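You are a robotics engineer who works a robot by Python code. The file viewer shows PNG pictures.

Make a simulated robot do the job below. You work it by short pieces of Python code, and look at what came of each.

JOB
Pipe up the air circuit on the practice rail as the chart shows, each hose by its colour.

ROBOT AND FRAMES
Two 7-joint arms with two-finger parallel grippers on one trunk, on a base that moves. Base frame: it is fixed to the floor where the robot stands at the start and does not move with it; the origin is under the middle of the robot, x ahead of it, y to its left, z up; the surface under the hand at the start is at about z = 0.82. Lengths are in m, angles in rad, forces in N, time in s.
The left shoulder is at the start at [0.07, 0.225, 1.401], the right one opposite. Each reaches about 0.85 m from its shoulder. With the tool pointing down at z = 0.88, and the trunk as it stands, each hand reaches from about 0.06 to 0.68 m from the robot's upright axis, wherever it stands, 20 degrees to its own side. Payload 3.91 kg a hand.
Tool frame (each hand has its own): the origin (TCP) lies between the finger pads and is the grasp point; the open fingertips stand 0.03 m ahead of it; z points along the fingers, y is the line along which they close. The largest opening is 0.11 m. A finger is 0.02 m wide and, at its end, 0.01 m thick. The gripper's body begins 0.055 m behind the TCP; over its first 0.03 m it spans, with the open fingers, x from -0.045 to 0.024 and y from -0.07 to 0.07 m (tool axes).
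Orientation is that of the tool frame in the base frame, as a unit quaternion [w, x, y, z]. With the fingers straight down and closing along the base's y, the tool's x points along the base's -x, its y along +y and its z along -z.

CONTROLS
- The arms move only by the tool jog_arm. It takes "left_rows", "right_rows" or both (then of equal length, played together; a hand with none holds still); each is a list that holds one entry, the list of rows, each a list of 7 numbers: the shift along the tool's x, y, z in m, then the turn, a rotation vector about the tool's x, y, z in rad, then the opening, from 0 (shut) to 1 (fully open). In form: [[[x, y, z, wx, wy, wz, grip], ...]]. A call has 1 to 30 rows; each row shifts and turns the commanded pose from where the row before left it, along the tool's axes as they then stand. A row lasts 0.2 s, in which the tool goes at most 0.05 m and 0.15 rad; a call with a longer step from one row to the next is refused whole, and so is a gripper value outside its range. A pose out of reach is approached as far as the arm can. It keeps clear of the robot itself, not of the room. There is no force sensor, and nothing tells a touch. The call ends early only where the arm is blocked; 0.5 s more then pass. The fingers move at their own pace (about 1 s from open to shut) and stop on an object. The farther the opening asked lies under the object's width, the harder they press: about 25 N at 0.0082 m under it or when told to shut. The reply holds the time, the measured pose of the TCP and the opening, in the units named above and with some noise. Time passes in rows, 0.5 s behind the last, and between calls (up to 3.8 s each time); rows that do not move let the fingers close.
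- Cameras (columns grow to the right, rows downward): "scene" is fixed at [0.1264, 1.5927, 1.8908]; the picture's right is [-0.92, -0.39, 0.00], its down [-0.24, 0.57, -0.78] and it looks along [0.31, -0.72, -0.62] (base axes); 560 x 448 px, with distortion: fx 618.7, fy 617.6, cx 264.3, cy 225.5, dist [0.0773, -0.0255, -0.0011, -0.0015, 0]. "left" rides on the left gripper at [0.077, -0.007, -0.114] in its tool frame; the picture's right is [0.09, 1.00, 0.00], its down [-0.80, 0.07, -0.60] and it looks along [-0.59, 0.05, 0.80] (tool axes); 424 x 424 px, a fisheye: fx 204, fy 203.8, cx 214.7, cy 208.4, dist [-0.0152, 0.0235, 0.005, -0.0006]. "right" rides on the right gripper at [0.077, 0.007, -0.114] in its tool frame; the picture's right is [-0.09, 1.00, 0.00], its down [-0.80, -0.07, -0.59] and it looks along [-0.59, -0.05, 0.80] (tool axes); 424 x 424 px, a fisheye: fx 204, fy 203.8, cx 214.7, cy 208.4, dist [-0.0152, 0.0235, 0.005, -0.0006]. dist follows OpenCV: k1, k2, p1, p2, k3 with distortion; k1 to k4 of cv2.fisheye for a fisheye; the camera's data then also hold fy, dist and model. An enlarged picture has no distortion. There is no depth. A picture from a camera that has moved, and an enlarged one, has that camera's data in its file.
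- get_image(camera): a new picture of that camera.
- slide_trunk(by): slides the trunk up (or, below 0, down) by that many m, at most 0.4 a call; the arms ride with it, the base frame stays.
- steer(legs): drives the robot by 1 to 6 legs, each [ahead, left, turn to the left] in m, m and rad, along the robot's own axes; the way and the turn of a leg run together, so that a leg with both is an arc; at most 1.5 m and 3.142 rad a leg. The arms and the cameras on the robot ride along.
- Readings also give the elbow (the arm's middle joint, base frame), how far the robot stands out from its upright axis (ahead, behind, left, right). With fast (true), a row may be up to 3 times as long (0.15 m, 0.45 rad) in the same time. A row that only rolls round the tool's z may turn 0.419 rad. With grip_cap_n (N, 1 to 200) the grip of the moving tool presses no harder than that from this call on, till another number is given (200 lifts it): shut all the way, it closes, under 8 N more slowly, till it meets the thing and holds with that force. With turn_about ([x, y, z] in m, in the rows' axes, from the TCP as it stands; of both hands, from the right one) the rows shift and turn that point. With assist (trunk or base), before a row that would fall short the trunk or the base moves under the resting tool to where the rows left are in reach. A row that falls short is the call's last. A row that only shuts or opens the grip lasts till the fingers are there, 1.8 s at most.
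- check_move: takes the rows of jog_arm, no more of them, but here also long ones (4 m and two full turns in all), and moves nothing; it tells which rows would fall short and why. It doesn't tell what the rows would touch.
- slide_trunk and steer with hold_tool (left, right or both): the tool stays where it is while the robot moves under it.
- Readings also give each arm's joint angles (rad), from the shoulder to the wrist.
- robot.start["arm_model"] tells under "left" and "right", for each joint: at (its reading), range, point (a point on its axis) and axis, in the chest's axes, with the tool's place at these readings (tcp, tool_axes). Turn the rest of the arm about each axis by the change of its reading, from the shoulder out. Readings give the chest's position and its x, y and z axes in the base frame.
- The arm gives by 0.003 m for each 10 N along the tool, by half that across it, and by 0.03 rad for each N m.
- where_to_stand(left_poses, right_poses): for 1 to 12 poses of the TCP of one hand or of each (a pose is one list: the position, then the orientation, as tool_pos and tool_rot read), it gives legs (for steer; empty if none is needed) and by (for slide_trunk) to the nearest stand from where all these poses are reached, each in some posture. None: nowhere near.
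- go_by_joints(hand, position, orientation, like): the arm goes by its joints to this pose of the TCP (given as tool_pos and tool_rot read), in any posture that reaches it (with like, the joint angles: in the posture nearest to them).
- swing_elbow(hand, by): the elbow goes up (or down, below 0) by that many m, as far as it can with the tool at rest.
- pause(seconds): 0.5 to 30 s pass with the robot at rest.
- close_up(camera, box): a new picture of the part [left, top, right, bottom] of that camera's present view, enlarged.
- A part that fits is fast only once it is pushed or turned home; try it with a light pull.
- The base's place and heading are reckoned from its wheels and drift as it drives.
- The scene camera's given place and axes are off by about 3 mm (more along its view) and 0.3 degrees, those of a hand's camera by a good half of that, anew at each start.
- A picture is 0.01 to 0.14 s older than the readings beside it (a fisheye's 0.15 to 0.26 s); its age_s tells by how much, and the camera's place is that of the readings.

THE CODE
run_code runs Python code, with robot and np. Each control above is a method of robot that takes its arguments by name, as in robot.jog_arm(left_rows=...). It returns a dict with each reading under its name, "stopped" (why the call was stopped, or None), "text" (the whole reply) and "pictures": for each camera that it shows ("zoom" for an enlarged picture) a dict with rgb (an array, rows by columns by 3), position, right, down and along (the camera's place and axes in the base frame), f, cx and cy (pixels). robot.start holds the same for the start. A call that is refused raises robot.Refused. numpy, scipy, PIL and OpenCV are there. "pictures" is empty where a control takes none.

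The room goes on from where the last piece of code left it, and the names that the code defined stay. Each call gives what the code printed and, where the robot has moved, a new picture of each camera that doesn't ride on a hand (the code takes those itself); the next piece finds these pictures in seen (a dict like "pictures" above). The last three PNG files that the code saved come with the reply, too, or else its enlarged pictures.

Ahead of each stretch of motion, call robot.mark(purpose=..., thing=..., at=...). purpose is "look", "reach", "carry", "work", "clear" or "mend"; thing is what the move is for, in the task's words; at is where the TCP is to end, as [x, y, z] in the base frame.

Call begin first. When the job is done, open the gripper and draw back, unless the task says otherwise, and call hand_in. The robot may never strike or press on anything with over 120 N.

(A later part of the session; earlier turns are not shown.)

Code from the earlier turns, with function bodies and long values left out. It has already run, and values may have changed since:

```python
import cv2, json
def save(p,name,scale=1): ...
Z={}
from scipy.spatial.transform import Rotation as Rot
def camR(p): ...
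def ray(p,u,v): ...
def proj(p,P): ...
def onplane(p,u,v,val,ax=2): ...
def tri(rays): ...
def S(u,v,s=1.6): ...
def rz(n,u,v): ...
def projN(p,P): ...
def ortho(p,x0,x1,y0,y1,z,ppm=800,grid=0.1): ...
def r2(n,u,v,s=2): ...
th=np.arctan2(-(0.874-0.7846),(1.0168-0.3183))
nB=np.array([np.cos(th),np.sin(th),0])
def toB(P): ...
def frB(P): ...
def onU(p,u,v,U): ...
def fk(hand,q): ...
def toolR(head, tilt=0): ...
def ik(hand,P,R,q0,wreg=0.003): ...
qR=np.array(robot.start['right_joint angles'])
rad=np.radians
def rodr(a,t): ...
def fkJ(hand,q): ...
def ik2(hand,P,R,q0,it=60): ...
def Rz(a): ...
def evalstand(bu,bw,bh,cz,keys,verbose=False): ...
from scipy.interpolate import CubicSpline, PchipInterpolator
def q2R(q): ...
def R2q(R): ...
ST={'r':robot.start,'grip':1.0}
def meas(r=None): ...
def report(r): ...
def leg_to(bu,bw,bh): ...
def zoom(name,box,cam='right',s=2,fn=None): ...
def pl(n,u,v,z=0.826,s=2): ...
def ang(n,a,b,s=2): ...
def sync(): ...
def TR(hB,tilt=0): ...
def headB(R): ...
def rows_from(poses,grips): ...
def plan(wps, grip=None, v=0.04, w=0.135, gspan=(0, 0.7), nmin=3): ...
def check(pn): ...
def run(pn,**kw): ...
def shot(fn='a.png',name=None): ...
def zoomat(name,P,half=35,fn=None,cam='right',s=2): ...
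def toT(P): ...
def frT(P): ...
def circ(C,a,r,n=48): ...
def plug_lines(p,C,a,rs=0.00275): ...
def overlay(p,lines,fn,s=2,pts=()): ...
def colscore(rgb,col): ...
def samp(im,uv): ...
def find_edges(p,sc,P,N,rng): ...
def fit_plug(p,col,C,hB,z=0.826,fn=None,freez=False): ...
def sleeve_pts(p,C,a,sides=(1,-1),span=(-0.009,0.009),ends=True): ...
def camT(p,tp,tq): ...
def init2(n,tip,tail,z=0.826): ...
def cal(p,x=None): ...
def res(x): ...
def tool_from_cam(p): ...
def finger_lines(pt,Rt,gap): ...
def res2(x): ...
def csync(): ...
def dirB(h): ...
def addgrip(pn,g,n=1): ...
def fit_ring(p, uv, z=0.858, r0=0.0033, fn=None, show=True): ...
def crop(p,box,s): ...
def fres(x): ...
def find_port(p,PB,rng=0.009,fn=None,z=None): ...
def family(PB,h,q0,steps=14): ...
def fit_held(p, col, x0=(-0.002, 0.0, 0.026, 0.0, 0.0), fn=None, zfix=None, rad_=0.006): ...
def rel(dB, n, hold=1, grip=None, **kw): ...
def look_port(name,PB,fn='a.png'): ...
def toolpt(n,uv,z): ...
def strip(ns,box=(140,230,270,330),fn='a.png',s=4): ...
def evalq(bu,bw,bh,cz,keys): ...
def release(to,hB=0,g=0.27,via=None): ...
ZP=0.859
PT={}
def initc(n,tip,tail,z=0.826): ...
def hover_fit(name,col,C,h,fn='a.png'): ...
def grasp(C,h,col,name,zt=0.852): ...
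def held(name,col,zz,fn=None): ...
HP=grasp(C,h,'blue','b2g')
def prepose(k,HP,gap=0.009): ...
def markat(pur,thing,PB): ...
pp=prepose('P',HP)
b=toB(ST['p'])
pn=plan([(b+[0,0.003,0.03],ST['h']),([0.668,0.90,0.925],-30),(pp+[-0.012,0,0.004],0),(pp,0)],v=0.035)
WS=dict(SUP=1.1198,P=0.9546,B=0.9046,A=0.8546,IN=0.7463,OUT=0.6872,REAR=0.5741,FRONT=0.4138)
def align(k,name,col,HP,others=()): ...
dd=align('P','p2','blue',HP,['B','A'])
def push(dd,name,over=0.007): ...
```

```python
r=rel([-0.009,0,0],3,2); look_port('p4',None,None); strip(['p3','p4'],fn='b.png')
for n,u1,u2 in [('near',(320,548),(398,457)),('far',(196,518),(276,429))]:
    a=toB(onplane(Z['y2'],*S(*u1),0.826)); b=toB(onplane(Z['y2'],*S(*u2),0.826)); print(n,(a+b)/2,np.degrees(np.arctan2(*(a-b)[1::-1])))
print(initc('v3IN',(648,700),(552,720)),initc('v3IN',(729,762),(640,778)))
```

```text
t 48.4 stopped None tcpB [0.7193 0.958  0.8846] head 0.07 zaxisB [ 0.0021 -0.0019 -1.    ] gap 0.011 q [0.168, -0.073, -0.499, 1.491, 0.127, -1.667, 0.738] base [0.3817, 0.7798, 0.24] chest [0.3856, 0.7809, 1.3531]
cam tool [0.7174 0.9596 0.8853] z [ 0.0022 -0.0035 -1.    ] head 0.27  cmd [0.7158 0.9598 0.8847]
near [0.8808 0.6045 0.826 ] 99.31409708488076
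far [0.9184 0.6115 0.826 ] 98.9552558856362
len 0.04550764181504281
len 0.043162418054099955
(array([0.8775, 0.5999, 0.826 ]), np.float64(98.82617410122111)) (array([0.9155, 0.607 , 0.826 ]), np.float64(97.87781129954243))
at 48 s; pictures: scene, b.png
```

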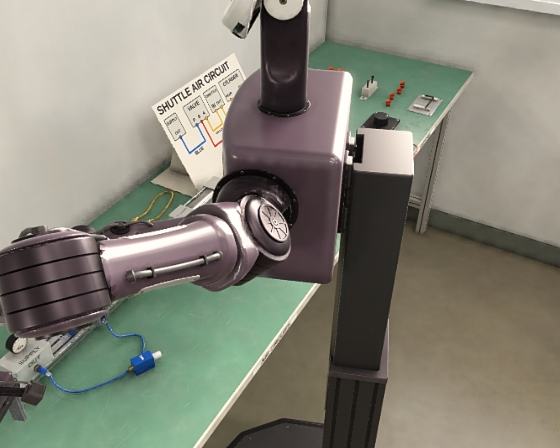

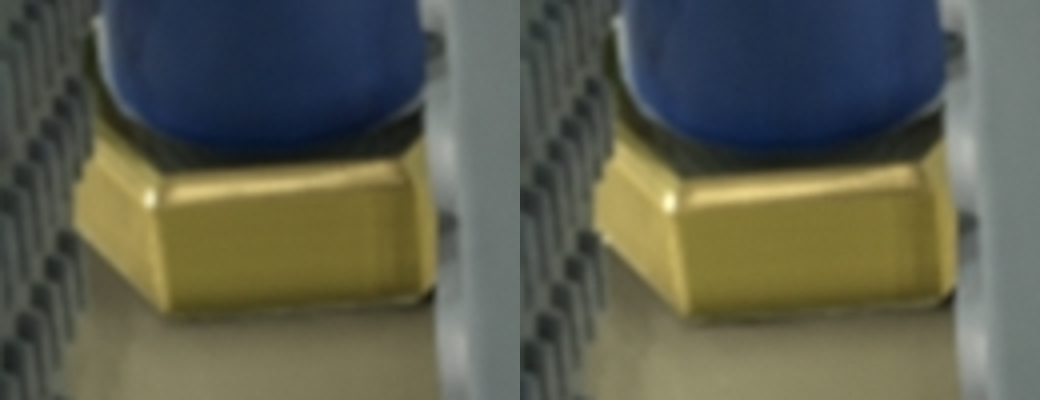

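```python
import warnings; warnings.filterwarnings('ignore')
def ikB(PB,h,tilt=0,q0=None,stand=None,it=40):
    if stand is None:
        bh=ST['r']['robot x, y, heading'][2]; c=np.array(ST['r']['chest position'])
    else: bh=rad(stand[2])+th; c=frB([stand[0],stand[1],stand[3]])
    q,e,m,ps=ik2('right',Rz(-bh)@(frB(PB)-c),Rz(-bh)@TR(h,tilt),qR if q0 is None else q0,it)
    return q,e,m,toB(Rz(bh)@ps[3]+c)
hp=[(276,429),(340,392),(385,340),(420,280),(470,215),(530,178),(590,166),(622,185),(612,235),(575,300),(530,365),(490,415),(440,447),(398,457)]
HPts=np.array([onplane(Z['y2'],*S(*q),0.823) for q in hp]); print('hose length',np.linalg.norm(np.diff(HPts,axis=0),axis=1).sum())
for (u,w) in [(0.87,0.62),(0.80,0.62),(0.74,0.62),(0.74,0.75),(0.74,0.45),(0.70,0.45)]:
    for h in (0,-30,30):
        row=[]
        for tilt in (0,20,35,50,65):
            zm=0
            for z in np.arange(0.98,1.36,0.04):
                q,e,m,el=ikB([u,w,z],h,tilt,it=25)
                if e<2e-3 and m>0.03 and q[1]>-0.14: zm=z
                else: break
            row.append(round(zm,2))
        print(u,w,h,row)
```

```text
hose length 0.3141036618307275
0.87 0.62 0 [np.float64(0.98), np.float64(1.1), np.float64(1.22), np.float64(1.3), np.float64(1.18)]
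0.87 0.62 -30 [np.float64(0.98), np.float64(1.1), np.float64(1.18), np.float64(1.22), np.float64(1.34)]
0.87 0.62 30 [np.float64(0.98), 0, 0, np.float64(0.98), np.float64(1.06)]
0.8 0.62 0 [np.float64(0.98), np.float64(1.1), np.float64(0.98), np.float64(1.1), np.float64(1.1)]
0.8 0.62 -30 [np.float64(0.98), np.float64(1.06), np.float64(1.14), np.float64(1.18), np.float64(1.14)]
0.8 0.62 30 [np.float64(0.98), 0, 0, np.float64(0.98), np.float64(1.1)]
0.74 0.62 0 [np.float64(0.98), np.float64(1.1), np.float64(0.98), np.float64(1.02), np.float64(1.06)]
0.74 0.62 -30 [np.float64(0.98), np.float64(1.06), np.float64(1.06), np.float64(1.06), np.float64(1.06)]
0.74 0.62 30 [np.float64(0.98), 0, 0, np.float64(1.02), np.float64(1.1)]
0.74 0.75 0 [np.float64(0.98), np.float64(1.06), np.float64(1.06), np.float64(1.06), 0]
0.74 0.75 -30 [np.float64(0.98), np.float64(1.02), np.float64(1.06), np.float64(1.02), 0]
0.74 0.75 30 [np.float64(0.98), np.float64(1.1), np.float64(0.98), np.float64(1.06), np.float64(1.06)]
0.74 0.45 0 [np.float64(0.98), 0, 0, np.float64(1.06), np.float64(1.18)]
0.74 0.45 -30 [np.float64(0.98), np.float64(1.1), np.float64(0.98), np.float64(1.06), 0]
0.74 0.45 30 [np.float64(0.98), 0, 0, np.float64(0.98), np.float64(1.02)]
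0.7 0.45 0 [np.float64(0.98), 0, 0, np.float64(1.1), np.float64(0.98)]
0.7 0.45 -30 [np.float64(0.98), np.float64(1.1), np.float64(0.98), np.float64(1.02), 0]
0.7 0.45 30 [np.float64(0.98), 0, 0, np.float64(0.98), np.float64(1.06)]
at 48 s; pictures: none, as the robot has not moved
```

```python
C=np.array([0.875,0.609,0.826]); h=99.2
g=C-0.002*dirB(h); g[2]=0.895
b=toB(ST['p'])
pn=release(g,h,via=[([0.73,0.91,0.962],18),([0.86,0.66,0.955],85)]); check(pn)
print([ (toB(p_).round(3).tolist(),round(headB(R_))) for p_,R_ in pn['poses']])
```

```text
17 rows; max step 0.0344 0.133
right hand would fall short: row 6, 7, 8, 9, 10, 11, 12, 13, 14, 15 (row 6: the arm would meet the robot's body; short by 0.017 m and 0.087 rad; another posture of the arm reaches the last pose; with assist the robot looks for a place from which the rows are in reach)
[([0.716, 0.96, 0.885], 0), ([0.715, 0.96, 0.9], 0), ([0.717, 0.953, 0.928], 3), ([0.723, 0.933, 0.951], 10), ([0.73, 0.911, 0.962], 18), ([0.74, 0.886, 0.962], 25), ([0.753, 0.86, 0.962], 33), ([0.768, 0.832, 0.961], 41), ([0.785, 0.804, 0.961], 48), ([0.802, 0.774, 0.96], 56), ([0.819, 0.744, 0.959], 63), ([0.836, 0.714, 0.958], 71), ([0.85, 0.684, 0.957], 79), ([0.861, 0.656, 0.954], 86), ([0.869, 0.631, 0.932], 93), ([0.873, 0.615, 0.908], 97), ([0.875, 0.607, 0.895], 99)]
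at 48 s; pictures: scene
```

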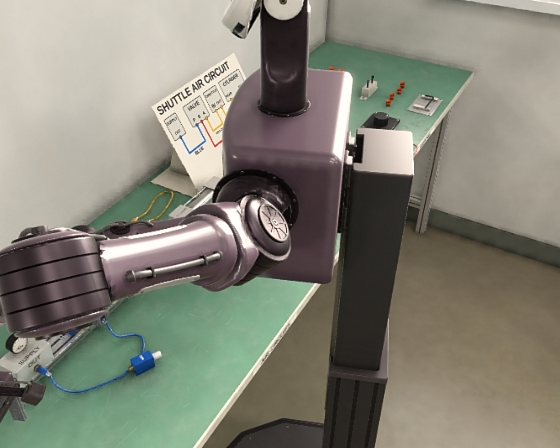

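```python
for via in ([([0.72,0.90,0.955],0),([0.79,0.69,0.96],25),([0.865,0.615,0.95],75)],[([0.72,0.90,0.955],0),([0.79,0.67,0.96],10),([0.865,0.61,0.95],60)]):
    pn=release(g,h,via=via); check(pn)
```

```text
22 rows; max step 0.0338 0.13
right hand would fall short: row 8, 9, 10, 11, 12, 13, 14, 15, 16, 17, 18, 19, 20, 21, 22 (row 8: the arm would meet the robot's body; short by 0.01 m and 0.017 rad; another posture of the arm reaches the last pose; with assist the robot looks for a place from which the rows are in reach)
24 rows; max step 0.0348 0.134
right hand would fall short: row 9, 10, 11, 12, 13, 14, 15, 16, 17, 18, 19, 20, 21, 22, 23, 24 (row 9: the arm would meet the robot's body; short by 0.035 m and 0.017 rad; another posture of the arm reaches the last pose; with assist the robot looks for a place from which the rows are in reach)
at 48 s; pictures: scene
```

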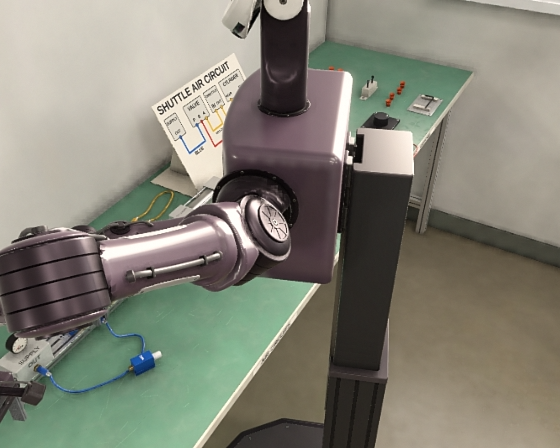

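```python
def simq(pn,q0=None,verbose=True):
    bh=ST['r']['robot x, y, heading'][2]; c=np.array(ST['r']['chest position']); q=np.array(ST['r']['right_joint angles'] if q0 is None else q0,float); out=[]
    for i,(P,R) in enumerate(pn['poses']):
        P_=Rz(-bh)@(P-c); R_=Rz(-bh)@R
        for k in range(12):
            p,r,J,ps=fkJ('right',q); e=np.r_[P_-p,cv2.Rodrigues(R_@r.T)[0].ravel()]; q=q+0.6*J.T@np.linalg.solve(J@J.T+1e-5*np.eye(6),e)
        out.append(q.copy())
        if verbose: print(i+1,toB(P).round(3),round(headB(R)),q.round(2),'elbow',ps[3].round(3))
    return out
simq(pn);
```

```text
1 [0.716 0.96  0.885] 0 [ 0.17 -0.08 -0.5   1.47  0.13 -1.66  0.74] elbow [ 0.133 -0.193 -0.291]
2 [0.715 0.96  0.9  ] 0 [ 0.17 -0.08 -0.5   1.52  0.13 -1.71  0.75] elbow [ 0.134 -0.195 -0.291]
3 [0.716 0.95  0.927] 0 [ 0.16 -0.06 -0.5   1.61  0.13 -1.78  0.74] elbow [ 0.132 -0.2   -0.292]
4 [0.718 0.922 0.948] 0 [ 0.13 -0.02 -0.45  1.72  0.12 -1.85  0.7 ] elbow [ 0.122 -0.211 -0.295]
5 [0.721 0.889 0.956] 0 [ 0.07  0.01 -0.38  1.81  0.11 -1.88  0.64] elbow [ 0.107 -0.221 -0.298]
6 [0.728 0.855 0.957] 0 [ 0.02  0.03 -0.3   1.87  0.1  -1.89  0.57] elbow [ 0.092 -0.229 -0.299]
7 [0.735 0.821 0.958] 1 [-0.02  0.03 -0.21  1.92  0.08 -1.89  0.47] elbow [ 0.08  -0.232 -0.3  ]
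8 [0.744 0.787 0.959] 2 [-0.05  0.03 -0.11  1.94  0.07 -1.9   0.37] elbow [ 0.071 -0.233 -0.301]
9 [0.754 0.754 0.959] 4 [-0.06  0.02 -0.    1.96  0.05 -1.9   0.26] elbow [ 0.067 -0.232 -0.301]
10 [0.766 0.721 0.96 ] 5 [-0.06  0.01  0.11  1.95  0.03 -1.9   0.14] elbow [ 0.068 -0.231 -0.301]
11 [0.779 0.689 0.96 ] 8 [-0.04 -0.    0.21  1.93  0.01 -1.9   0.01] elbow [ 0.075 -0.23  -0.3  ]
12 [0.798 0.66  0.96 ] 12 [ 0.02 -0.    0.31  1.88 -0.03 -1.9  -0.13] elbow [ 0.09  -0.232 -0.3  ]
13 [0.815 0.644 0.959] 20 [ 0.07  0.    0.38  1.82 -0.09 -1.89 -0.28] elbow [ 0.107 -0.235 -0.298]
14 [0.829 0.633 0.958] 28 [ 0.12  0.01  0.42  1.76 -0.14 -1.88 -0.4 ] elbow [ 0.12  -0.238 -0.296]
15 [0.84  0.624 0.956] 35 [ 0.16  0.02  0.46  1.72 -0.19 -1.87 -0.52] elbow [ 0.131 -0.241 -0.293]
16 [0.85  0.618 0.955] 43 [ 0.19  0.03  0.49  1.67 -0.25 -1.86 -0.63] elbow [ 0.141 -0.244 -0.291]
17 [0.858 0.613 0.953] 51 [ 0.22  0.03  0.52  1.63 -0.3  -1.85 -0.74] elbow [ 0.149 -0.246 -0.288]
18 [0.864 0.61  0.951] 58 [ 0.24  0.04  0.54  1.6  -0.36 -1.85 -0.84] elbow [ 0.155 -0.248 -0.286]
19 [0.868 0.609 0.946] 66 [ 0.26  0.04  0.55  1.57 -0.41 -1.83 -0.93] elbow [ 0.159 -0.249 -0.285]
20 [0.87  0.608 0.938] 74 [ 0.26  0.04  0.57  1.54 -0.47 -1.81 -1.02] elbow [ 0.161 -0.251 -0.284]
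21 [0.873 0.608 0.927] 82 [ 0.27  0.05  0.57  1.5  -0.52 -1.78 -1.11] elbow [ 0.162 -0.254 -0.284]
22 [0.874 0.607 0.914] 89 [ 0.27  0.07  0.58  1.45 -0.58 -1.74 -1.19] elbow [ 0.162 -0.258 -0.283]
23 [0.875 0.607 0.902] 96 [ 0.27  0.08  0.57  1.41 -0.63 -1.71 -1.26] elbow [ 0.161 -0.263 -0.283]
24 [0.875 0.607 0.895] 99 [ 0.26  0.09  0.57  1.39 -0.65 -1.68 -1.29] elbow [ 0.16  -0.265 -0.283]
at 48 s; pictures: none, as the robot has not moved
```

```python
def release(to,hB=0,g=0.27,via=None,tilt=0):
    b=toB(ST['p']); g0=ST['grip']; ST['grip']=g
    pn=plan([(b+[-0.001,0,0.022],ST['h'])]+(via or [])+[(to,hB,tilt)],v=0.04); ST['grip']=g0
    pn['rows'].insert(0,[0,0,0,0,0,0,g]); pn['poses'].insert(0,(ST['p'],ST['R'])); pn['grips'].insert(0,g)
    return pn
pn=release(g,h,via=[([0.725,0.90,0.958],10,10),([0.80,0.72,0.962],45,12),([0.865,0.625,0.945],84,3)]); check(pn); simq(pn);
```

```text
18 rows; max step 0.0382 0.129
right hand would fall short: row 8, 9, 10, 11, 12, 13, 14, 15, 16 (row 8: the arm would meet the robot's body; short by 0.039 m and 0.122 rad; another posture of the arm reaches the last pose; with assist the robot looks for a place from which the rows are in reach)
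1 [0.716 0.96  0.885] 0 [ 0.17 -0.08 -0.5   1.47  0.13 -1.66  0.74] elbow [ 0.133 -0.193 -0.291]
2 [0.715 0.96  0.902] 0 [ 0.17 -0.08 -0.5   1.52  0.13 -1.71  0.75] elbow [ 0.134 -0.195 -0.291]
3 [0.717 0.948 0.931] 2 [ 0.16 -0.02 -0.53  1.64  0.12 -1.76  0.74] elbow [ 0.13  -0.21  -0.293]
4 [0.721 0.918 0.953] 7 [ 0.1   0.08 -0.53  1.81  0.08 -1.76  0.69] elbow [ 0.114 -0.24  -0.296]
5 [0.73  0.882 0.959] 13 [ 0.01  0.11 -0.42  1.91  0.03 -1.73  0.54] elbow [ 0.088 -0.251 -0.299]
6 [0.742 0.846 0.96 ] 19 [-0.06  0.07 -0.27  1.97 -0.03 -1.71  0.34] elbow [ 0.066 -0.244 -0.3  ]
7 [0.756 0.81  0.961] 26 [-0.11  0.   -0.1   2.   -0.1  -1.69  0.11] elbow [ 0.054 -0.226 -0.3  ]
8 [0.772 0.775 0.962] 32 [-0.11 -0.09  0.08  2.   -0.17 -1.69 -0.12] elbow [ 0.054 -0.203 -0.299]
9 [0.788 0.742 0.962] 39 [-0.06 -0.17  0.26  1.98 -0.24 -1.71 -0.37] elbow [ 0.069 -0.181 -0.297]
10 [0.803 0.714 0.962] 47 [ 0.02 -0.22  0.41  1.93 -0.3  -1.74 -0.58] elbow [ 0.091 -0.17  -0.294]
11 [0.818 0.692 0.961] 54 [ 0.11 -0.22  0.51  1.87 -0.35 -1.78 -0.75] elbow [ 0.115 -0.172 -0.291]
12 [0.831 0.672 0.959] 61 [ 0.17 -0.18  0.58  1.8  -0.39 -1.82 -0.88] elbow [ 0.134 -0.183 -0.289]
13 [0.844 0.655 0.956] 68 [ 0.23 -0.13  0.61  1.72 -0.44 -1.84 -0.99] elbow [ 0.149 -0.199 -0.287]
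14 [0.855 0.64  0.952] 75 [ 0.26 -0.08  0.62  1.65 -0.48 -1.85 -1.07] elbow [ 0.16  -0.215 -0.285]
15 [0.864 0.627 0.946] 83 [ 0.28 -0.03  0.62  1.58 -0.53 -1.84 -1.15] elbow [ 0.166 -0.229 -0.283]
16 [0.87  0.617 0.932] 90 [ 0.29  0.01  0.62  1.51 -0.58 -1.8  -1.23] elbow [ 0.167 -0.242 -0.283]
17 [0.874 0.61  0.909] 96 [ 0.27  0.06  0.59  1.43 -0.62 -1.73 -1.27] elbow [ 0.163 -0.257 -0.283]
18 [0.875 0.607 0.895] 99 [ 0.26  0.09  0.57  1.39 -0.64 -1.68 -1.3 ] elbow [ 0.16  -0.265 -0.283]
at 48 s; pictures: scene
```

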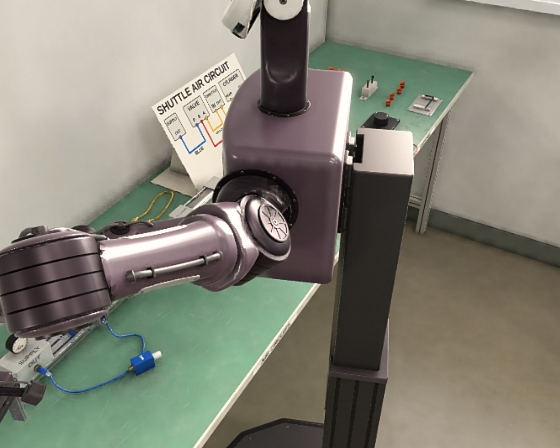

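```python
def TRL(h,lu=0,lw=0):
    # fingers lean by lu, lw degrees toward the bench's u and w
    return Rot.from_rotvec(frB([rad(lw),-rad(lu),0])).as_matrix()@TR(h)
def decomp(R):
    z=toB(R[:,2]); a=np.arccos(np.clip(-z[2],-1,1)); n=np.hypot(z[0],z[1])+1e-12; lu,lw=np.degrees(a)*z[:2]/n
    R0=Rot.from_rotvec(frB([rad(lw),-rad(lu),0])).as_matrix().T@R
    return headB(R0),lu,lw
def plan(wps,grip=None,v=0.04,w=0.135,gspan=(0,0.7),nmin=3):
    # wps: (posB, heading deg[, lean u[, lean w]])
    p0,R0=ST['p'],ST['R']; h0,lu,lw=decomp(R0); h0+=360*np.round((ST.get('h',h0)-h0)/360)
    K=np.array([np.r_[toB(p0),h0,lu,lw]]+[np.r_[q[0],(list(q[1:])+[0,0])[:3]] for q in wps],float)
    cost=lambda d:np.maximum(np.linalg.norm(d[:,:3],axis=1)/v,rad(np.linalg.norm(d[:,3:],axis=1))/w)+1e-9
    s=np.r_[0,np.cumsum(cost(np.diff(K,axis=0))+1e-6)]; f=PchipInterpolator(s,K); ss=np.linspace(0,s[-1],600); D=f(ss)
    Rs=Rot.from_matrix(np.array([TRL(*k[3:]) for k in D])); da=(Rs[:-1].inv()*Rs[1:]).magnitude()
    c=np.r_[0,np.cumsum(np.maximum(np.linalg.norm(np.diff(D[:,:3],axis=0),axis=1)/v,da/w)+1e-9)]
    n=max(nmin,int(np.ceil(c[-1]+1.4))); wt=np.ones(n)
    if n>=4: wt[[0,-1]]=0.45; wt[[1,-2]]=0.85
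    fr=np.cumsum(wt)/wt.sum(); Ks=f(np.interp(fr*c[-1],c,ss))
    poses=[(frB(k[:3]),TRL(*k[3:])) for k in Ks]
    g0=ST['grip']; g1=g0 if grip is None else grip
    grips=[float(g0+(g1-g0)*np.clip(((i+1)/n-gspan[0])/(gspan[1]-gspan[0]),0,1)) for i in range(n)]
    return dict(poses=poses,grips=grips,rows=rows_from(poses,grips),h=K[-1,3])
print(decomp(TRL(30,10,5)),toB(TRL(0,10,0)[:,2]),toB(TRL(0,0,10)[:,2]))
pn=release(g,h,via=[([0.725,0.90,0.958],10,8,2),([0.80,0.72,0.96],45,11,0),([0.865,0.625,0.945],84,5,0)]); check(pn); simq(pn);
```

```text
(np.float64(30.000000000000004), np.float64(9.999999999948404), np.float64(4.999999999974202)) [ 0.1736 -0.     -0.9848] [-0.      0.1736 -0.9848]
18 rows; max step 0.0381 0.129
right hand would fall short: row 8, 9, 10, 11, 12, 13, 14, 15, 16 (row 8: the arm would meet the robot's body; short by 0.039 m and 0.122 rad; another posture of the arm reaches the last pose; with assist the robot looks for a place from which the rows are in reach)
1 [0.716 0.96  0.885] 0 [ 0.17 -0.08 -0.5   1.47  0.13 -1.66  0.74] elbow [ 0.133 -0.193 -0.291]
2 [0.715 0.96  0.902] 0 [ 0.17 -0.08 -0.5   1.52  0.13 -1.71  0.75] elbow [ 0.134 -0.195 -0.291]
3 [0.717 0.948 0.931] 2 [ 0.15 -0.03 -0.51  1.64  0.12 -1.76  0.73] elbow [ 0.129 -0.207 -0.293]
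4 [0.722 0.918 0.953] 7 [ 0.09  0.04 -0.49  1.8   0.08 -1.77  0.66] elbow [ 0.111 -0.231 -0.297]
5 [0.73  0.881 0.958] 13 [ 0.02  0.08 -0.4   1.9   0.02 -1.75  0.52] elbow [ 0.09  -0.244 -0.299]
6 [0.742 0.845 0.959] 20 [-0.04  0.09 -0.29  1.95 -0.04 -1.74  0.36] elbow [ 0.074 -0.248 -0.3  ]
7 [0.756 0.81  0.96 ] 26 [-0.07  0.08 -0.17  1.97 -0.09 -1.73  0.19] elbow [ 0.064 -0.246 -0.3  ]
8 [0.772 0.775 0.96 ] 33 [-0.09  0.05 -0.04  1.98 -0.16 -1.72  0.  ] elbow [ 0.059 -0.24  -0.3  ]
9 [0.788 0.741 0.96 ] 40 [-0.08  0.01  0.09  1.97 -0.22 -1.71 -0.19] elbow [ 0.062 -0.233 -0.301]
10 [0.803 0.714 0.96 ] 47 [-0.05 -0.02  0.2   1.94 -0.29 -1.71 -0.37] elbow [ 0.07  -0.226 -0.301]
11 [0.818 0.692 0.959] 55 [-0.   -0.04  0.3   1.9  -0.35 -1.71 -0.54] elbow [ 0.084 -0.221 -0.3  ]
12 [0.832 0.672 0.957] 62 [ 0.05 -0.05  0.39  1.84 -0.41 -1.72 -0.69] elbow [ 0.101 -0.22  -0.298]
13 [0.844 0.654 0.954] 69 [ 0.11 -0.04  0.46  1.78 -0.47 -1.74 -0.83] elbow [ 0.118 -0.224 -0.296]
14 [0.856 0.639 0.951] 76 [ 0.17 -0.03  0.52  1.71 -0.52 -1.75 -0.96] elbow [ 0.133 -0.229 -0.293]
15 [0.864 0.626 0.946] 83 [ 0.21 -0.01  0.56  1.64 -0.58 -1.76 -1.07] elbow [ 0.146 -0.236 -0.289]
16 [0.87  0.616 0.931] 90 [ 0.24  0.03  0.58  1.55 -0.63 -1.75 -1.17] elbow [ 0.155 -0.246 -0.286]
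17 [0.874 0.61  0.908] 96 [ 0.26  0.07  0.58  1.44 -0.66 -1.71 -1.24] elbow [ 0.159 -0.258 -0.284]
18 [0.875 0.607 0.895] 99 [ 0.27  0.09  0.57  1.38 -0.68 -1.69 -1.27] elbow [ 0.161 -0.266 -0.282]
at 48 s; pictures: scene
```

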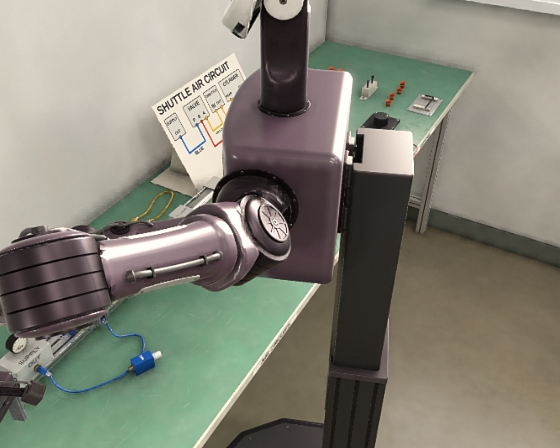

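```python
for ln,zz in [(15,0.95),(20,0.95),(25,0.95),(30,0.955)]:
    pn=release(g,h,via=[([0.725,0.90,zz],10,ln*0.7,3),([0.80,0.72,zz+.004],45,ln,0),([0.865,0.625,0.945],84,ln*0.6,0)]); print(ln); check(pn)
    print(np.array(simq(pn,verbose=False))[5:,[1,5,6]].round(2).T)
```

```text
15
18 rows; max step 0.0387 0.131
every row is in reach
[[ 0.14  0.13  0.1   0.06  0.01 -0.02 -0.03 -0.03 -0.02 -0.01  0.03  0.07  0.1 ]
 [-1.66 -1.65 -1.63 -1.62 -1.61 -1.62 -1.63 -1.65 -1.67 -1.7  -1.7  -1.69 -1.69]
 [ 0.39  0.23  0.05 -0.14 -0.32 -0.49 -0.64 -0.79 -0.91 -1.03 -1.12 -1.19 -1.22]]
20
19 rows; max step 0.0378 0.128
every row is in reach
[[ 0.22  0.23  0.21  0.16  0.11  0.06  0.02 -0.01 -0.01 -0.01  0.    0.04  0.08  0.1 ]
 [-1.61 -1.58 -1.56 -1.53 -1.52 -1.51 -1.53 -1.55 -1.58 -1.62 -1.65 -1.68 -1.69 -1.69]
 [ 0.53  0.38  0.22  0.04 -0.14 -0.3  -0.46 -0.61 -0.74 -0.87 -0.98 -1.06 -1.12 -1.15]]
25
19 rows; max step 0.0395 0.133
every row is in reach
[[ 0.31  0.34  0.33  0.29  0.23  0.16  0.1   0.05  0.03  0.02  0.02  0.05  0.09  0.11]
 [-1.57 -1.53 -1.48 -1.44 -1.41 -1.41 -1.42 -1.45 -1.5  -1.55 -1.61 -1.65 -1.68 -1.69]
 [ 0.64  0.5   0.35  0.18  0.   -0.16 -0.32 -0.46 -0.6  -0.73 -0.85 -0.94 -1.   -1.02]]
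30
20 rows; max step 0.0391 0.132
every row is in reach
[[ 0.37  0.44  0.47  0.47  0.43  0.37  0.29  0.22  0.16  0.12  0.09  0.08  0.09  0.12  0.13]
 [-1.56 -1.51 -1.45 -1.4  -1.35 -1.31 -1.3  -1.32 -1.36 -1.41 -1.48 -1.56 -1.63 -1.68 -1.7 ]
 [ 0.78  0.67  0.54  0.4   0.25  0.1  -0.03 -0.16 -0.28 -0.4  -0.51 -0.62 -0.71 -0.77 -0.8 ]]
at 48 s; pictures: scene
```

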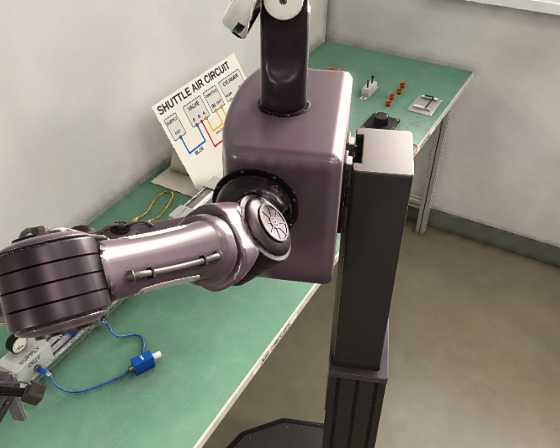

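```python
ln,zz=17,0.953
pn=release(g,h,via=[([0.725,0.90,zz],10,ln*0.7,3),([0.80,0.72,zz+.004],45,ln,0),([0.865,0.625,0.945],84,ln*0.6,0)]); check(pn)
def split(pn,i):
    a={k:pn[k][:i] for k in ('poses','grips','rows')}; b={k:pn[k][i:] for k in ('poses','grips','rows')}; b['h']=pn['h']; return a,b
a_,b_=split(pn,1)
markat('clear','blue hose, second plug',toB(ST['p'])); r=run(a_)
markat('reach','yellow hose behind the rail, first plug',[g[0],g[1],0.852]); r=run(addgrip(b_,0.27,2))
C,h=hover_fit('y2a','yellow',C,h); Z['v13']=shot('b.png')
```

```text
18 rows; max step 0.0393 0.133
every row is in reach
t 49.3 stopped None tcpB [0.7163 0.9584 0.8841] head 0.30 zaxisB [ 0.0023 -0.0039 -1.    ] gap 0.03 q [0.164, -0.072, -0.501, 1.492, 0.129, -1.669, 0.74] base [0.3813, 0.7799, 0.24] chest [0.384, 0.7818, 1.3528]
err tool [-0.0005 -0.0014  0.0006] rot [ 0.0039 -0.0054 -0.0038]
t 53.2 stopped None tcpB [0.8748 0.6043 0.8981] head 99.24 zaxisB [ 0.0072 -0.0004 -1.    ] gap 0.03 q [0.279, 0.089, 0.6, 1.389, -0.75, -1.691, -1.22] base [0.3814, 0.7799, 0.24] chest [0.3842, 0.7801, 1.3523]
err tool [ 0.0026  0.001  -0.0031] rot [ 0.007   0.0015 -0.0007]
cam tool B [0.8749 0.6027 0.8961] head 99.28 z [ 0.008  -0.0029 -1.    ]
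plug B [0.875  0.6063 0.826 ] head 102.34 rms 1.53
in tool [-0.0038 -0.0002  0.0701]
at 53 s; pictures: scene, a.png, b.png
```

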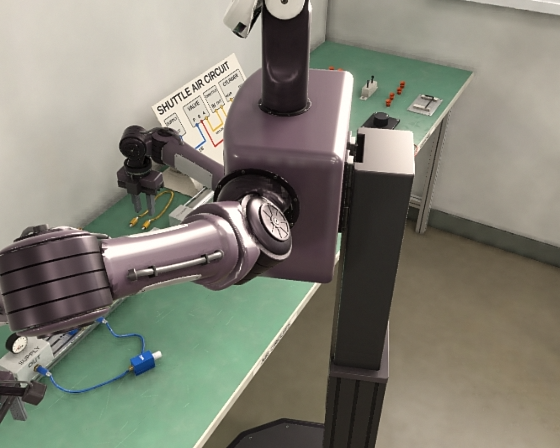

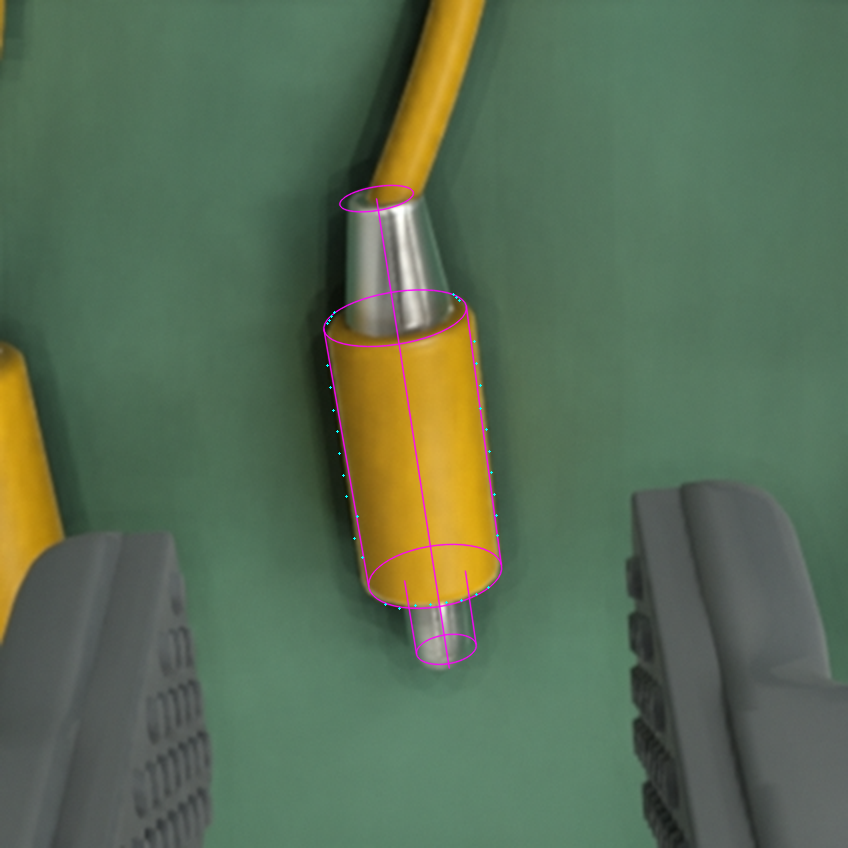

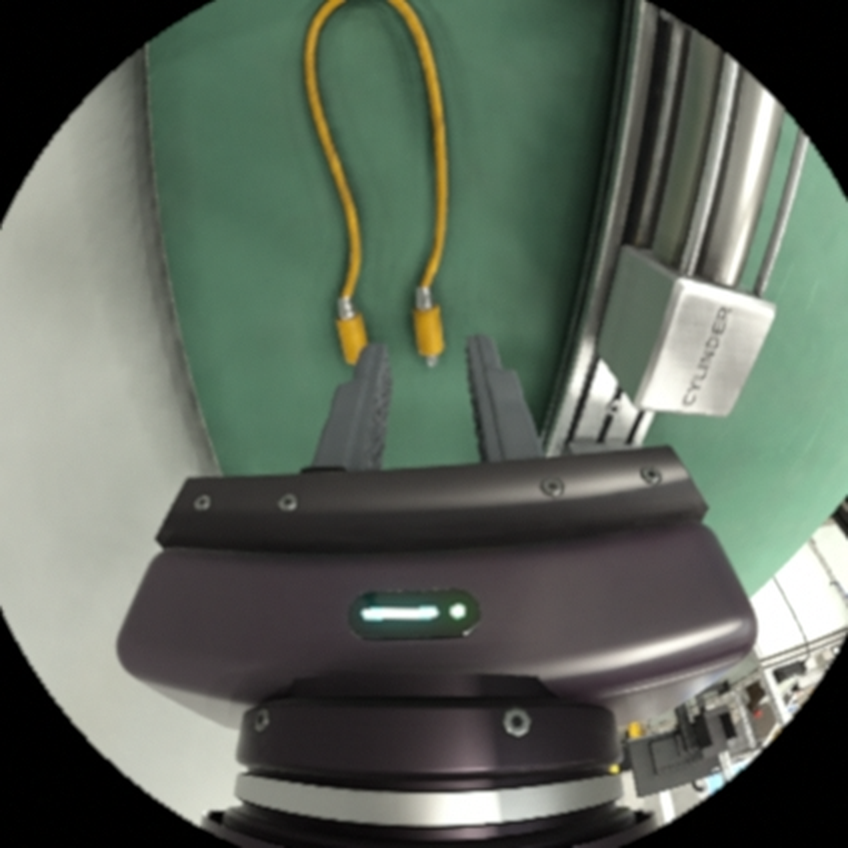

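```python
HP=grasp(C,100.2,'yellow','y2g')
b=toB(ST['p'])
pn=plan([(b+[0.003,0,0.04],ST['h'],4,0),([0.895,0.605,1.0],62,26,0),([0.905,0.61,1.13],20,44,0),([0.90,0.615,1.22],0,54,0),([0.885,0.62,1.295],-3,62,0)],v=0.035); check(pn); simq(pn);
```

```text
t 55.4 stopped None tcpB [0.8757 0.6076 0.853 ] head 100.05 zaxisB [-0.0032  0.0024 -1.    ] gap 0.0108 q [0.253, 0.162, 0.504, 1.25, -0.714, -1.541, -1.197] base [0.3814, 0.7799, 0.24] chest [0.3843, 0.7799, 1.3523]
err tool [-0.0032 -0.0009 -0.001 ] rot [-0.0028 -0.0029  0.0026]
cam tool B [0.8761 0.6047 0.8523] head 100.19 z [-0.0022  0.0036 -1.    ]
plug depth in tool 0.02664668418685967
held [-0.0019  0.    ] 0.02664668418685967 res [ 1.   0.8  0.6 -0.1 -0.3 -0.8 -2.3 -0.8 -1.  -0.8 -0.5  0.4  0.5  0.5 -0.3  0. ]
20 rows; max step 0.0343 0.133
every row is in reach
1 [0.877 0.605 0.868] 100 [ 0.25  0.15  0.53  1.3  -0.73 -1.57 -1.2 ] elbow [ 0.155 -0.281 -0.282]
2 [0.88  0.605 0.897] 100 [ 0.24  0.11  0.57  1.42 -0.76 -1.61 -1.2 ] elbow [ 0.153 -0.27  -0.285]
3 [0.883 0.605 0.926] 96 [ 0.21  0.07  0.59  1.55 -0.75 -1.61 -1.15] elbow [ 0.146 -0.259 -0.288]
4 [0.886 0.605 0.944] 89 [ 0.19  0.05  0.59  1.63 -0.7  -1.59 -1.08] elbow [ 0.139 -0.254 -0.29 ]
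5 [0.889 0.605 0.958] 83 [ 0.17  0.04  0.58  1.69 -0.65 -1.56 -1.  ] elbow [ 0.132 -0.251 -0.292]
6 [0.891 0.605 0.971] 76 [ 0.15  0.03  0.57  1.74 -0.6  -1.54 -0.93] elbow [ 0.126 -0.248 -0.294]
7 [0.893 0.605 0.984] 70 [ 0.13  0.02  0.57  1.79 -0.54 -1.51 -0.85] elbow [ 0.121 -0.245 -0.295]
8 [0.895 0.605 1.002] 64 [ 0.12  0.01  0.56  1.85 -0.49 -1.5  -0.78] elbow [ 0.118 -0.241 -0.296]
9 [0.897 0.605 1.022] 58 [ 0.11 -0.    0.56  1.9  -0.44 -1.49 -0.71] elbow [ 0.117 -0.237 -0.296]
10 [0.9   0.606 1.042] 52 [ 0.11 -0.01  0.55  1.95 -0.38 -1.48 -0.64] elbow [ 0.117 -0.233 -0.296]
11 [0.902 0.607 1.062] 46 [ 0.12 -0.02  0.54  2.   -0.33 -1.48 -0.57] elbow [ 0.119 -0.23  -0.296]
12 [0.903 0.608 1.084] 40 [ 0.13 -0.03  0.53  2.04 -0.27 -1.48 -0.49] elbow [ 0.121 -0.228 -0.295]
13 [0.905 0.609 1.107] 33 [ 0.14 -0.03  0.52  2.08 -0.22 -1.48 -0.42] elbow [ 0.125 -0.227 -0.295]
14 [0.905 0.61  1.132] 26 [ 0.15 -0.03  0.5   2.13 -0.17 -1.48 -0.34] elbow [ 0.129 -0.227 -0.294]
15 [0.904 0.611 1.157] 18 [ 0.17 -0.03  0.49  2.17 -0.11 -1.49 -0.26] elbow [ 0.134 -0.228 -0.293]
16 [0.903 0.613 1.184] 9 [ 0.19 -0.02  0.47  2.21 -0.06 -1.51 -0.18] elbow [ 0.14  -0.231 -0.291]
17 [0.9   0.615 1.218] 0 [ 0.22  0.01  0.44  2.26 -0.02 -1.53 -0.1 ] elbow [ 0.15  -0.237 -0.288]
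18 [0.895 0.617 1.252] -3 [ 0.26  0.03  0.43  2.3   0.   -1.55 -0.07] elbow [ 0.16  -0.244 -0.285]
19 [0.889 0.619 1.28 ] -6 [ 0.29  0.05  0.41  2.34  0.01 -1.57 -0.04] elbow [ 0.169 -0.25  -0.281]
20 [0.885 0.62  1.295] -6 [ 0.31  0.06  0.41  2.36  0.01 -1.59 -0.03] elbow [ 0.175 -0.253 -0.279]
at 55 s; pictures: scene, a.png
```

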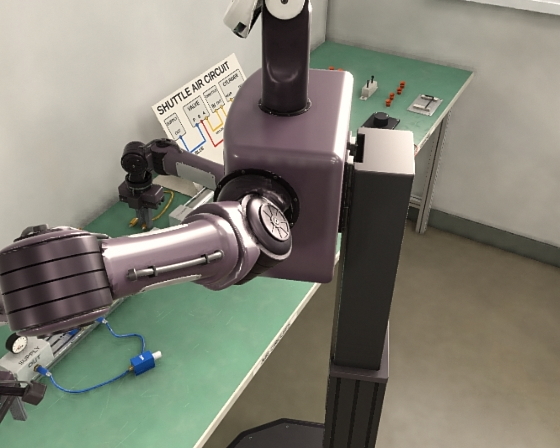

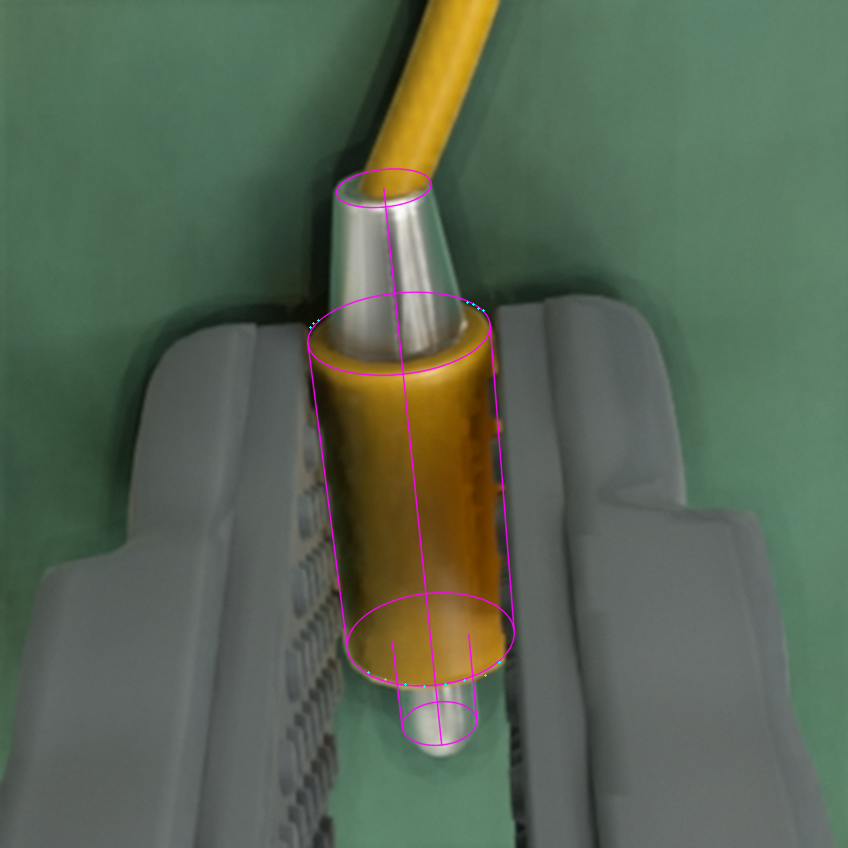

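```python
markat('carry','yellow hose, first plug, over the rail to VALVE A',[0.70,0.859,0.886])
r=run(pn); r=robot.pause(seconds=1.0); ST['r']=r
Z['v14']=shot('a.png'); zoom('s14',[90,90,230,240],cam='scene',s=1.6,fn='b.png')
```

```text
t 60.4 stopped None tcpB [0.8872 0.6224 1.296 ] head -6.63 zaxisB [ 0.8809 -0.0034 -0.4733] gap 0.0108 q [0.321, 0.063, 0.405, 2.358, 0.005, -1.599, -0.028] base [0.3814, 0.7799, 0.24] chest [0.3839, 0.7802, 1.3523]
err tool [-0.0018  0.0025  0.0014] rot [0.0036 0.0042 0.0026]
at 61 s; pictures: scene, a.png, b.png
```

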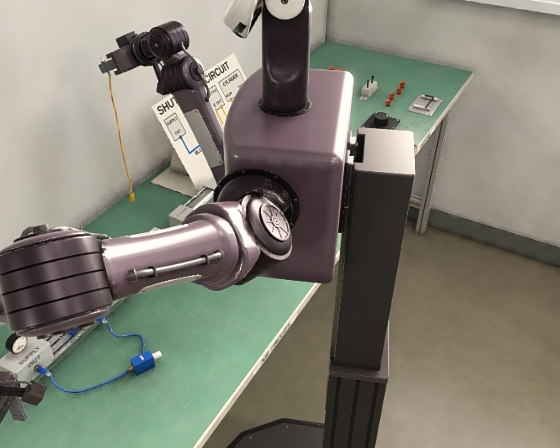

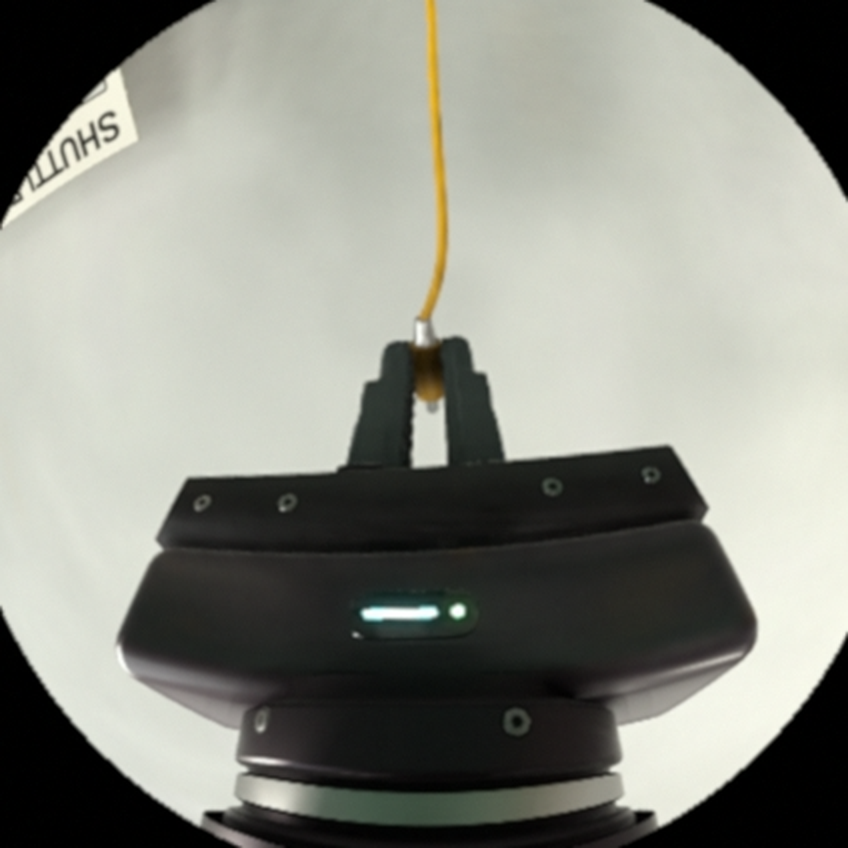

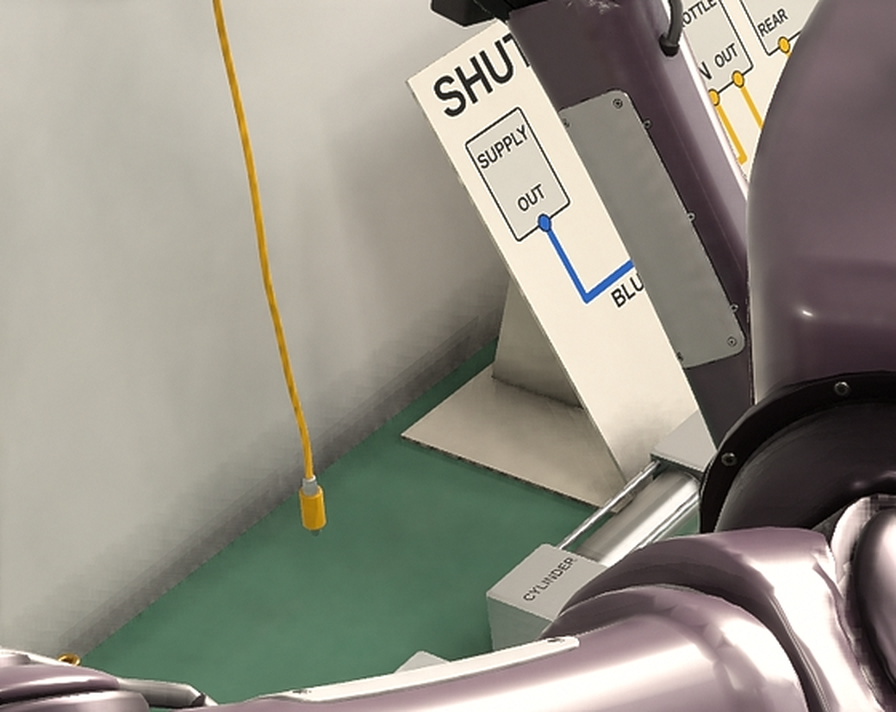

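```python
tipz=onU(Z['s14'],*S(316,533),0.90); print(tipz)
for k in ('A','IN'):
    print(ikB([0.728,PT[k][1],0.886],0,0,stand=(0.065,0.83,21,1.352)))
assert tipz[2]>0.90
r=robot.steer(legs=[leg_to(0.065,0.83,21)]); report(r)
r=robot.pause(seconds=1.0); ST['r']=r; pt,Rt=csync()
zoom('s15',[100,130,260,290],cam='scene',s=1.6,fn='b.png');
```

```text
[0.9    0.6233 0.9073]
(array([ 0.6956, -0.0152, -0.0234,  0.7621, -0.0159, -1.4612,  0.4099]), np.float64(7.3224096226524745e-06), np.float64(0.3862192914006201), array([0.3999, 0.721 , 1.1352]))
(array([ 0.5374,  0.0754,  0.1274,  0.9981,  0.1099, -1.5431,  0.1087]), np.float64(6.824678797776201e-06), np.float64(0.4640154209183551), array([0.3758, 0.6793, 1.1059]))
t 62.9 stopped None tcpB [0.6675 0.6321 1.2986] head -6.40 zaxisB [ 0.8822  0.0004 -0.4708] gap 0.0109 q [0.319, 0.065, 0.405, 2.349, 0.005, -1.59, -0.028] base [0.1633, 0.8121, 0.241] chest [0.163, 0.8174, 1.3527]
cam tool B [0.6741 0.6317 1.2947] head -6.46 z [ 0.8808 -0.0035 -0.4734]
at 64 s; pictures: scene, b.png
```

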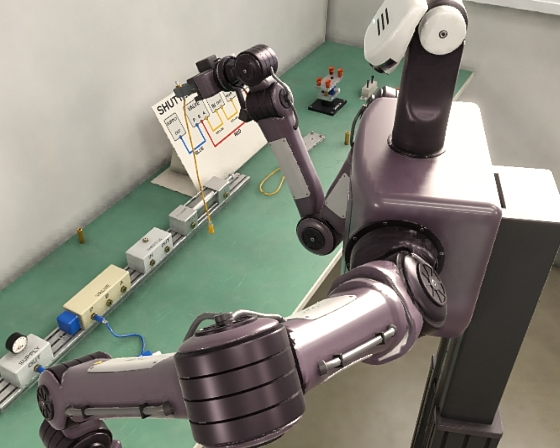

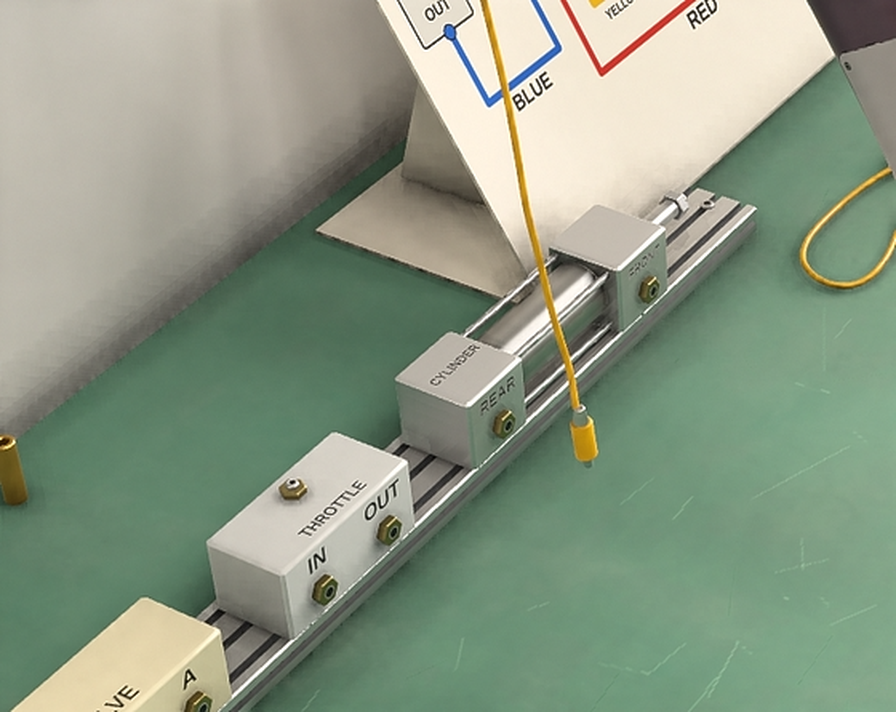

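```python
ST['h']=-3
PT['A']=np.array([0.733,0.859,ZP]); pp=prepose('A',HP,gap=0.015)
pn=plan([([0.648,0.64,1.215],0,52,0),([0.642,0.73,1.17],0,44,6),([0.645,0.805,1.10],0,33,8),([0.655,0.85,1.0],0,17,5),(pp+[-0.018,0,0.02],0,1,0),(pp,0)],v=0.033); check(pn); simq(pn);
```

```text
18 rows; max step 0.0317 0.112
every row is in reach
1 [0.669 0.632 1.281] -5 [ 0.28  0.07  0.39  2.35  0.   -1.59 -0.01] elbow [ 0.165 -0.257 -0.282]
2 [0.66  0.633 1.256] -2 [ 0.21  0.05  0.39  2.37 -0.   -1.58 -0.02] elbow [ 0.147 -0.25  -0.289]
3 [0.65  0.637 1.226] 0 [ 0.14  0.03  0.39  2.38 -0.01 -1.58 -0.02] elbow [ 0.125 -0.244 -0.294]
4 [0.646 0.654 1.201] -1 [ 0.09  0.05  0.33  2.36 -0.01 -1.6   0.04] elbow [ 0.111 -0.248 -0.296]
5 [0.643 0.683 1.19 ] -2 [ 0.07  0.08  0.25  2.35  0.   -1.61  0.14] elbow [ 0.107 -0.255 -0.296]
6 [0.642 0.713 1.179] -3 [ 0.07  0.11  0.16  2.32  0.01 -1.62  0.23] elbow [ 0.108 -0.262 -0.296]
7 [0.642 0.74  1.163] -3 [ 0.08  0.13  0.08  2.28  0.02 -1.63  0.31] elbow [ 0.111 -0.269 -0.294]
8 [0.643 0.765 1.143] -3 [ 0.1   0.15  0.    2.22  0.02 -1.63  0.38] elbow [ 0.116 -0.271 -0.293]
9 [0.644 0.788 1.121] -3 [ 0.12  0.14 -0.05  2.15  0.03 -1.63  0.42] elbow [ 0.121 -0.268 -0.293]
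10 [0.645 0.807 1.096] -3 [ 0.14  0.12 -0.09  2.07  0.04 -1.63  0.44] elbow [ 0.128 -0.262 -0.292]
11 [0.647 0.824 1.069] -2 [ 0.17  0.1  -0.12  1.98  0.04 -1.64  0.46] elbow [ 0.135 -0.255 -0.291]
12 [0.65  0.838 1.041] -1 [ 0.2   0.08 -0.14  1.87  0.04 -1.64  0.47] elbow [ 0.145 -0.247 -0.289]
13 [0.653 0.848 1.011] -1 [ 0.24  0.05 -0.14  1.75  0.04 -1.65  0.47] elbow [ 0.155 -0.239 -0.287]
14 [0.658 0.853 0.98 ] 0 [ 0.28  0.02 -0.13  1.61  0.04 -1.65  0.45] elbow [ 0.168 -0.23  -0.282]
15 [0.663 0.857 0.949] 0 [ 0.35 -0.   -0.11  1.44  0.03 -1.66  0.44] elbow [ 0.187 -0.224 -0.275]
16 [0.671 0.859 0.919] 0 [ 0.43 -0.02 -0.09  1.25  0.03 -1.65  0.43] elbow [ 0.208 -0.219 -0.264]
17 [0.684 0.859 0.895] 0 [ 0.49 -0.03 -0.06  1.09  0.02 -1.59  0.41] elbow [ 0.225 -0.217 -0.254]
18 [0.695 0.859 0.886] 0 [ 0.54 -0.03 -0.05  1.    0.01 -1.54  0.41] elbow [ 0.237 -0.218 -0.247]
at 67 s; pictures: scene
```

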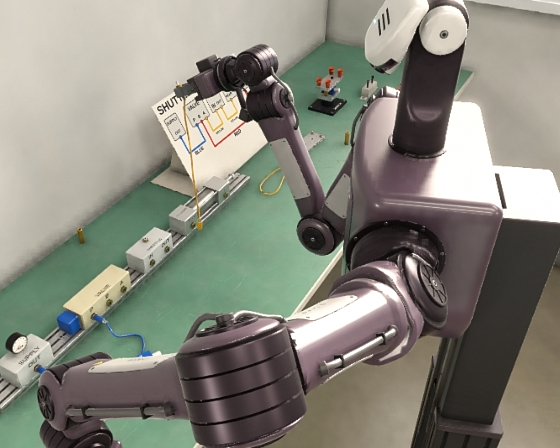

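```python
def dang():
    z=zoom('tmp',[170,195,250,265],cam='scene'); sc=colscore(z['rgb'],'yellow'); m=cv2.erode((sc>0.28).astype(np.uint8),np.ones((11,11),np.uint8))
    n,lab,st,cen=cv2.connectedComponentsWithStats(m)
    if n<2: return None
    k=1+st[1:,4].argmax(); return toB(onplane(z,*cen[k],0.928)).round(3)
for i in range(5):
    r=robot.pause(seconds=0.8); ST['r']=r; print(r['time_s'],dang(),toB(r['right_tool_pos']))
```

```text
67.5 [0.675 0.636 0.928] [0.671  0.632  1.2954]
68.3 [0.675 0.636 0.928] [0.671  0.632  1.2954]
69.1 [0.675 0.636 0.928] [0.671  0.632  1.2954]
69.9 [0.675 0.636 0.928] [0.671  0.632  1.2954]
70.7 [0.675 0.636 0.928] [0.671  0.632  1.2954]
at 71 s; pictures: scene, 266_zoom.png, 268_zoom.png, 270_zoom.png
```

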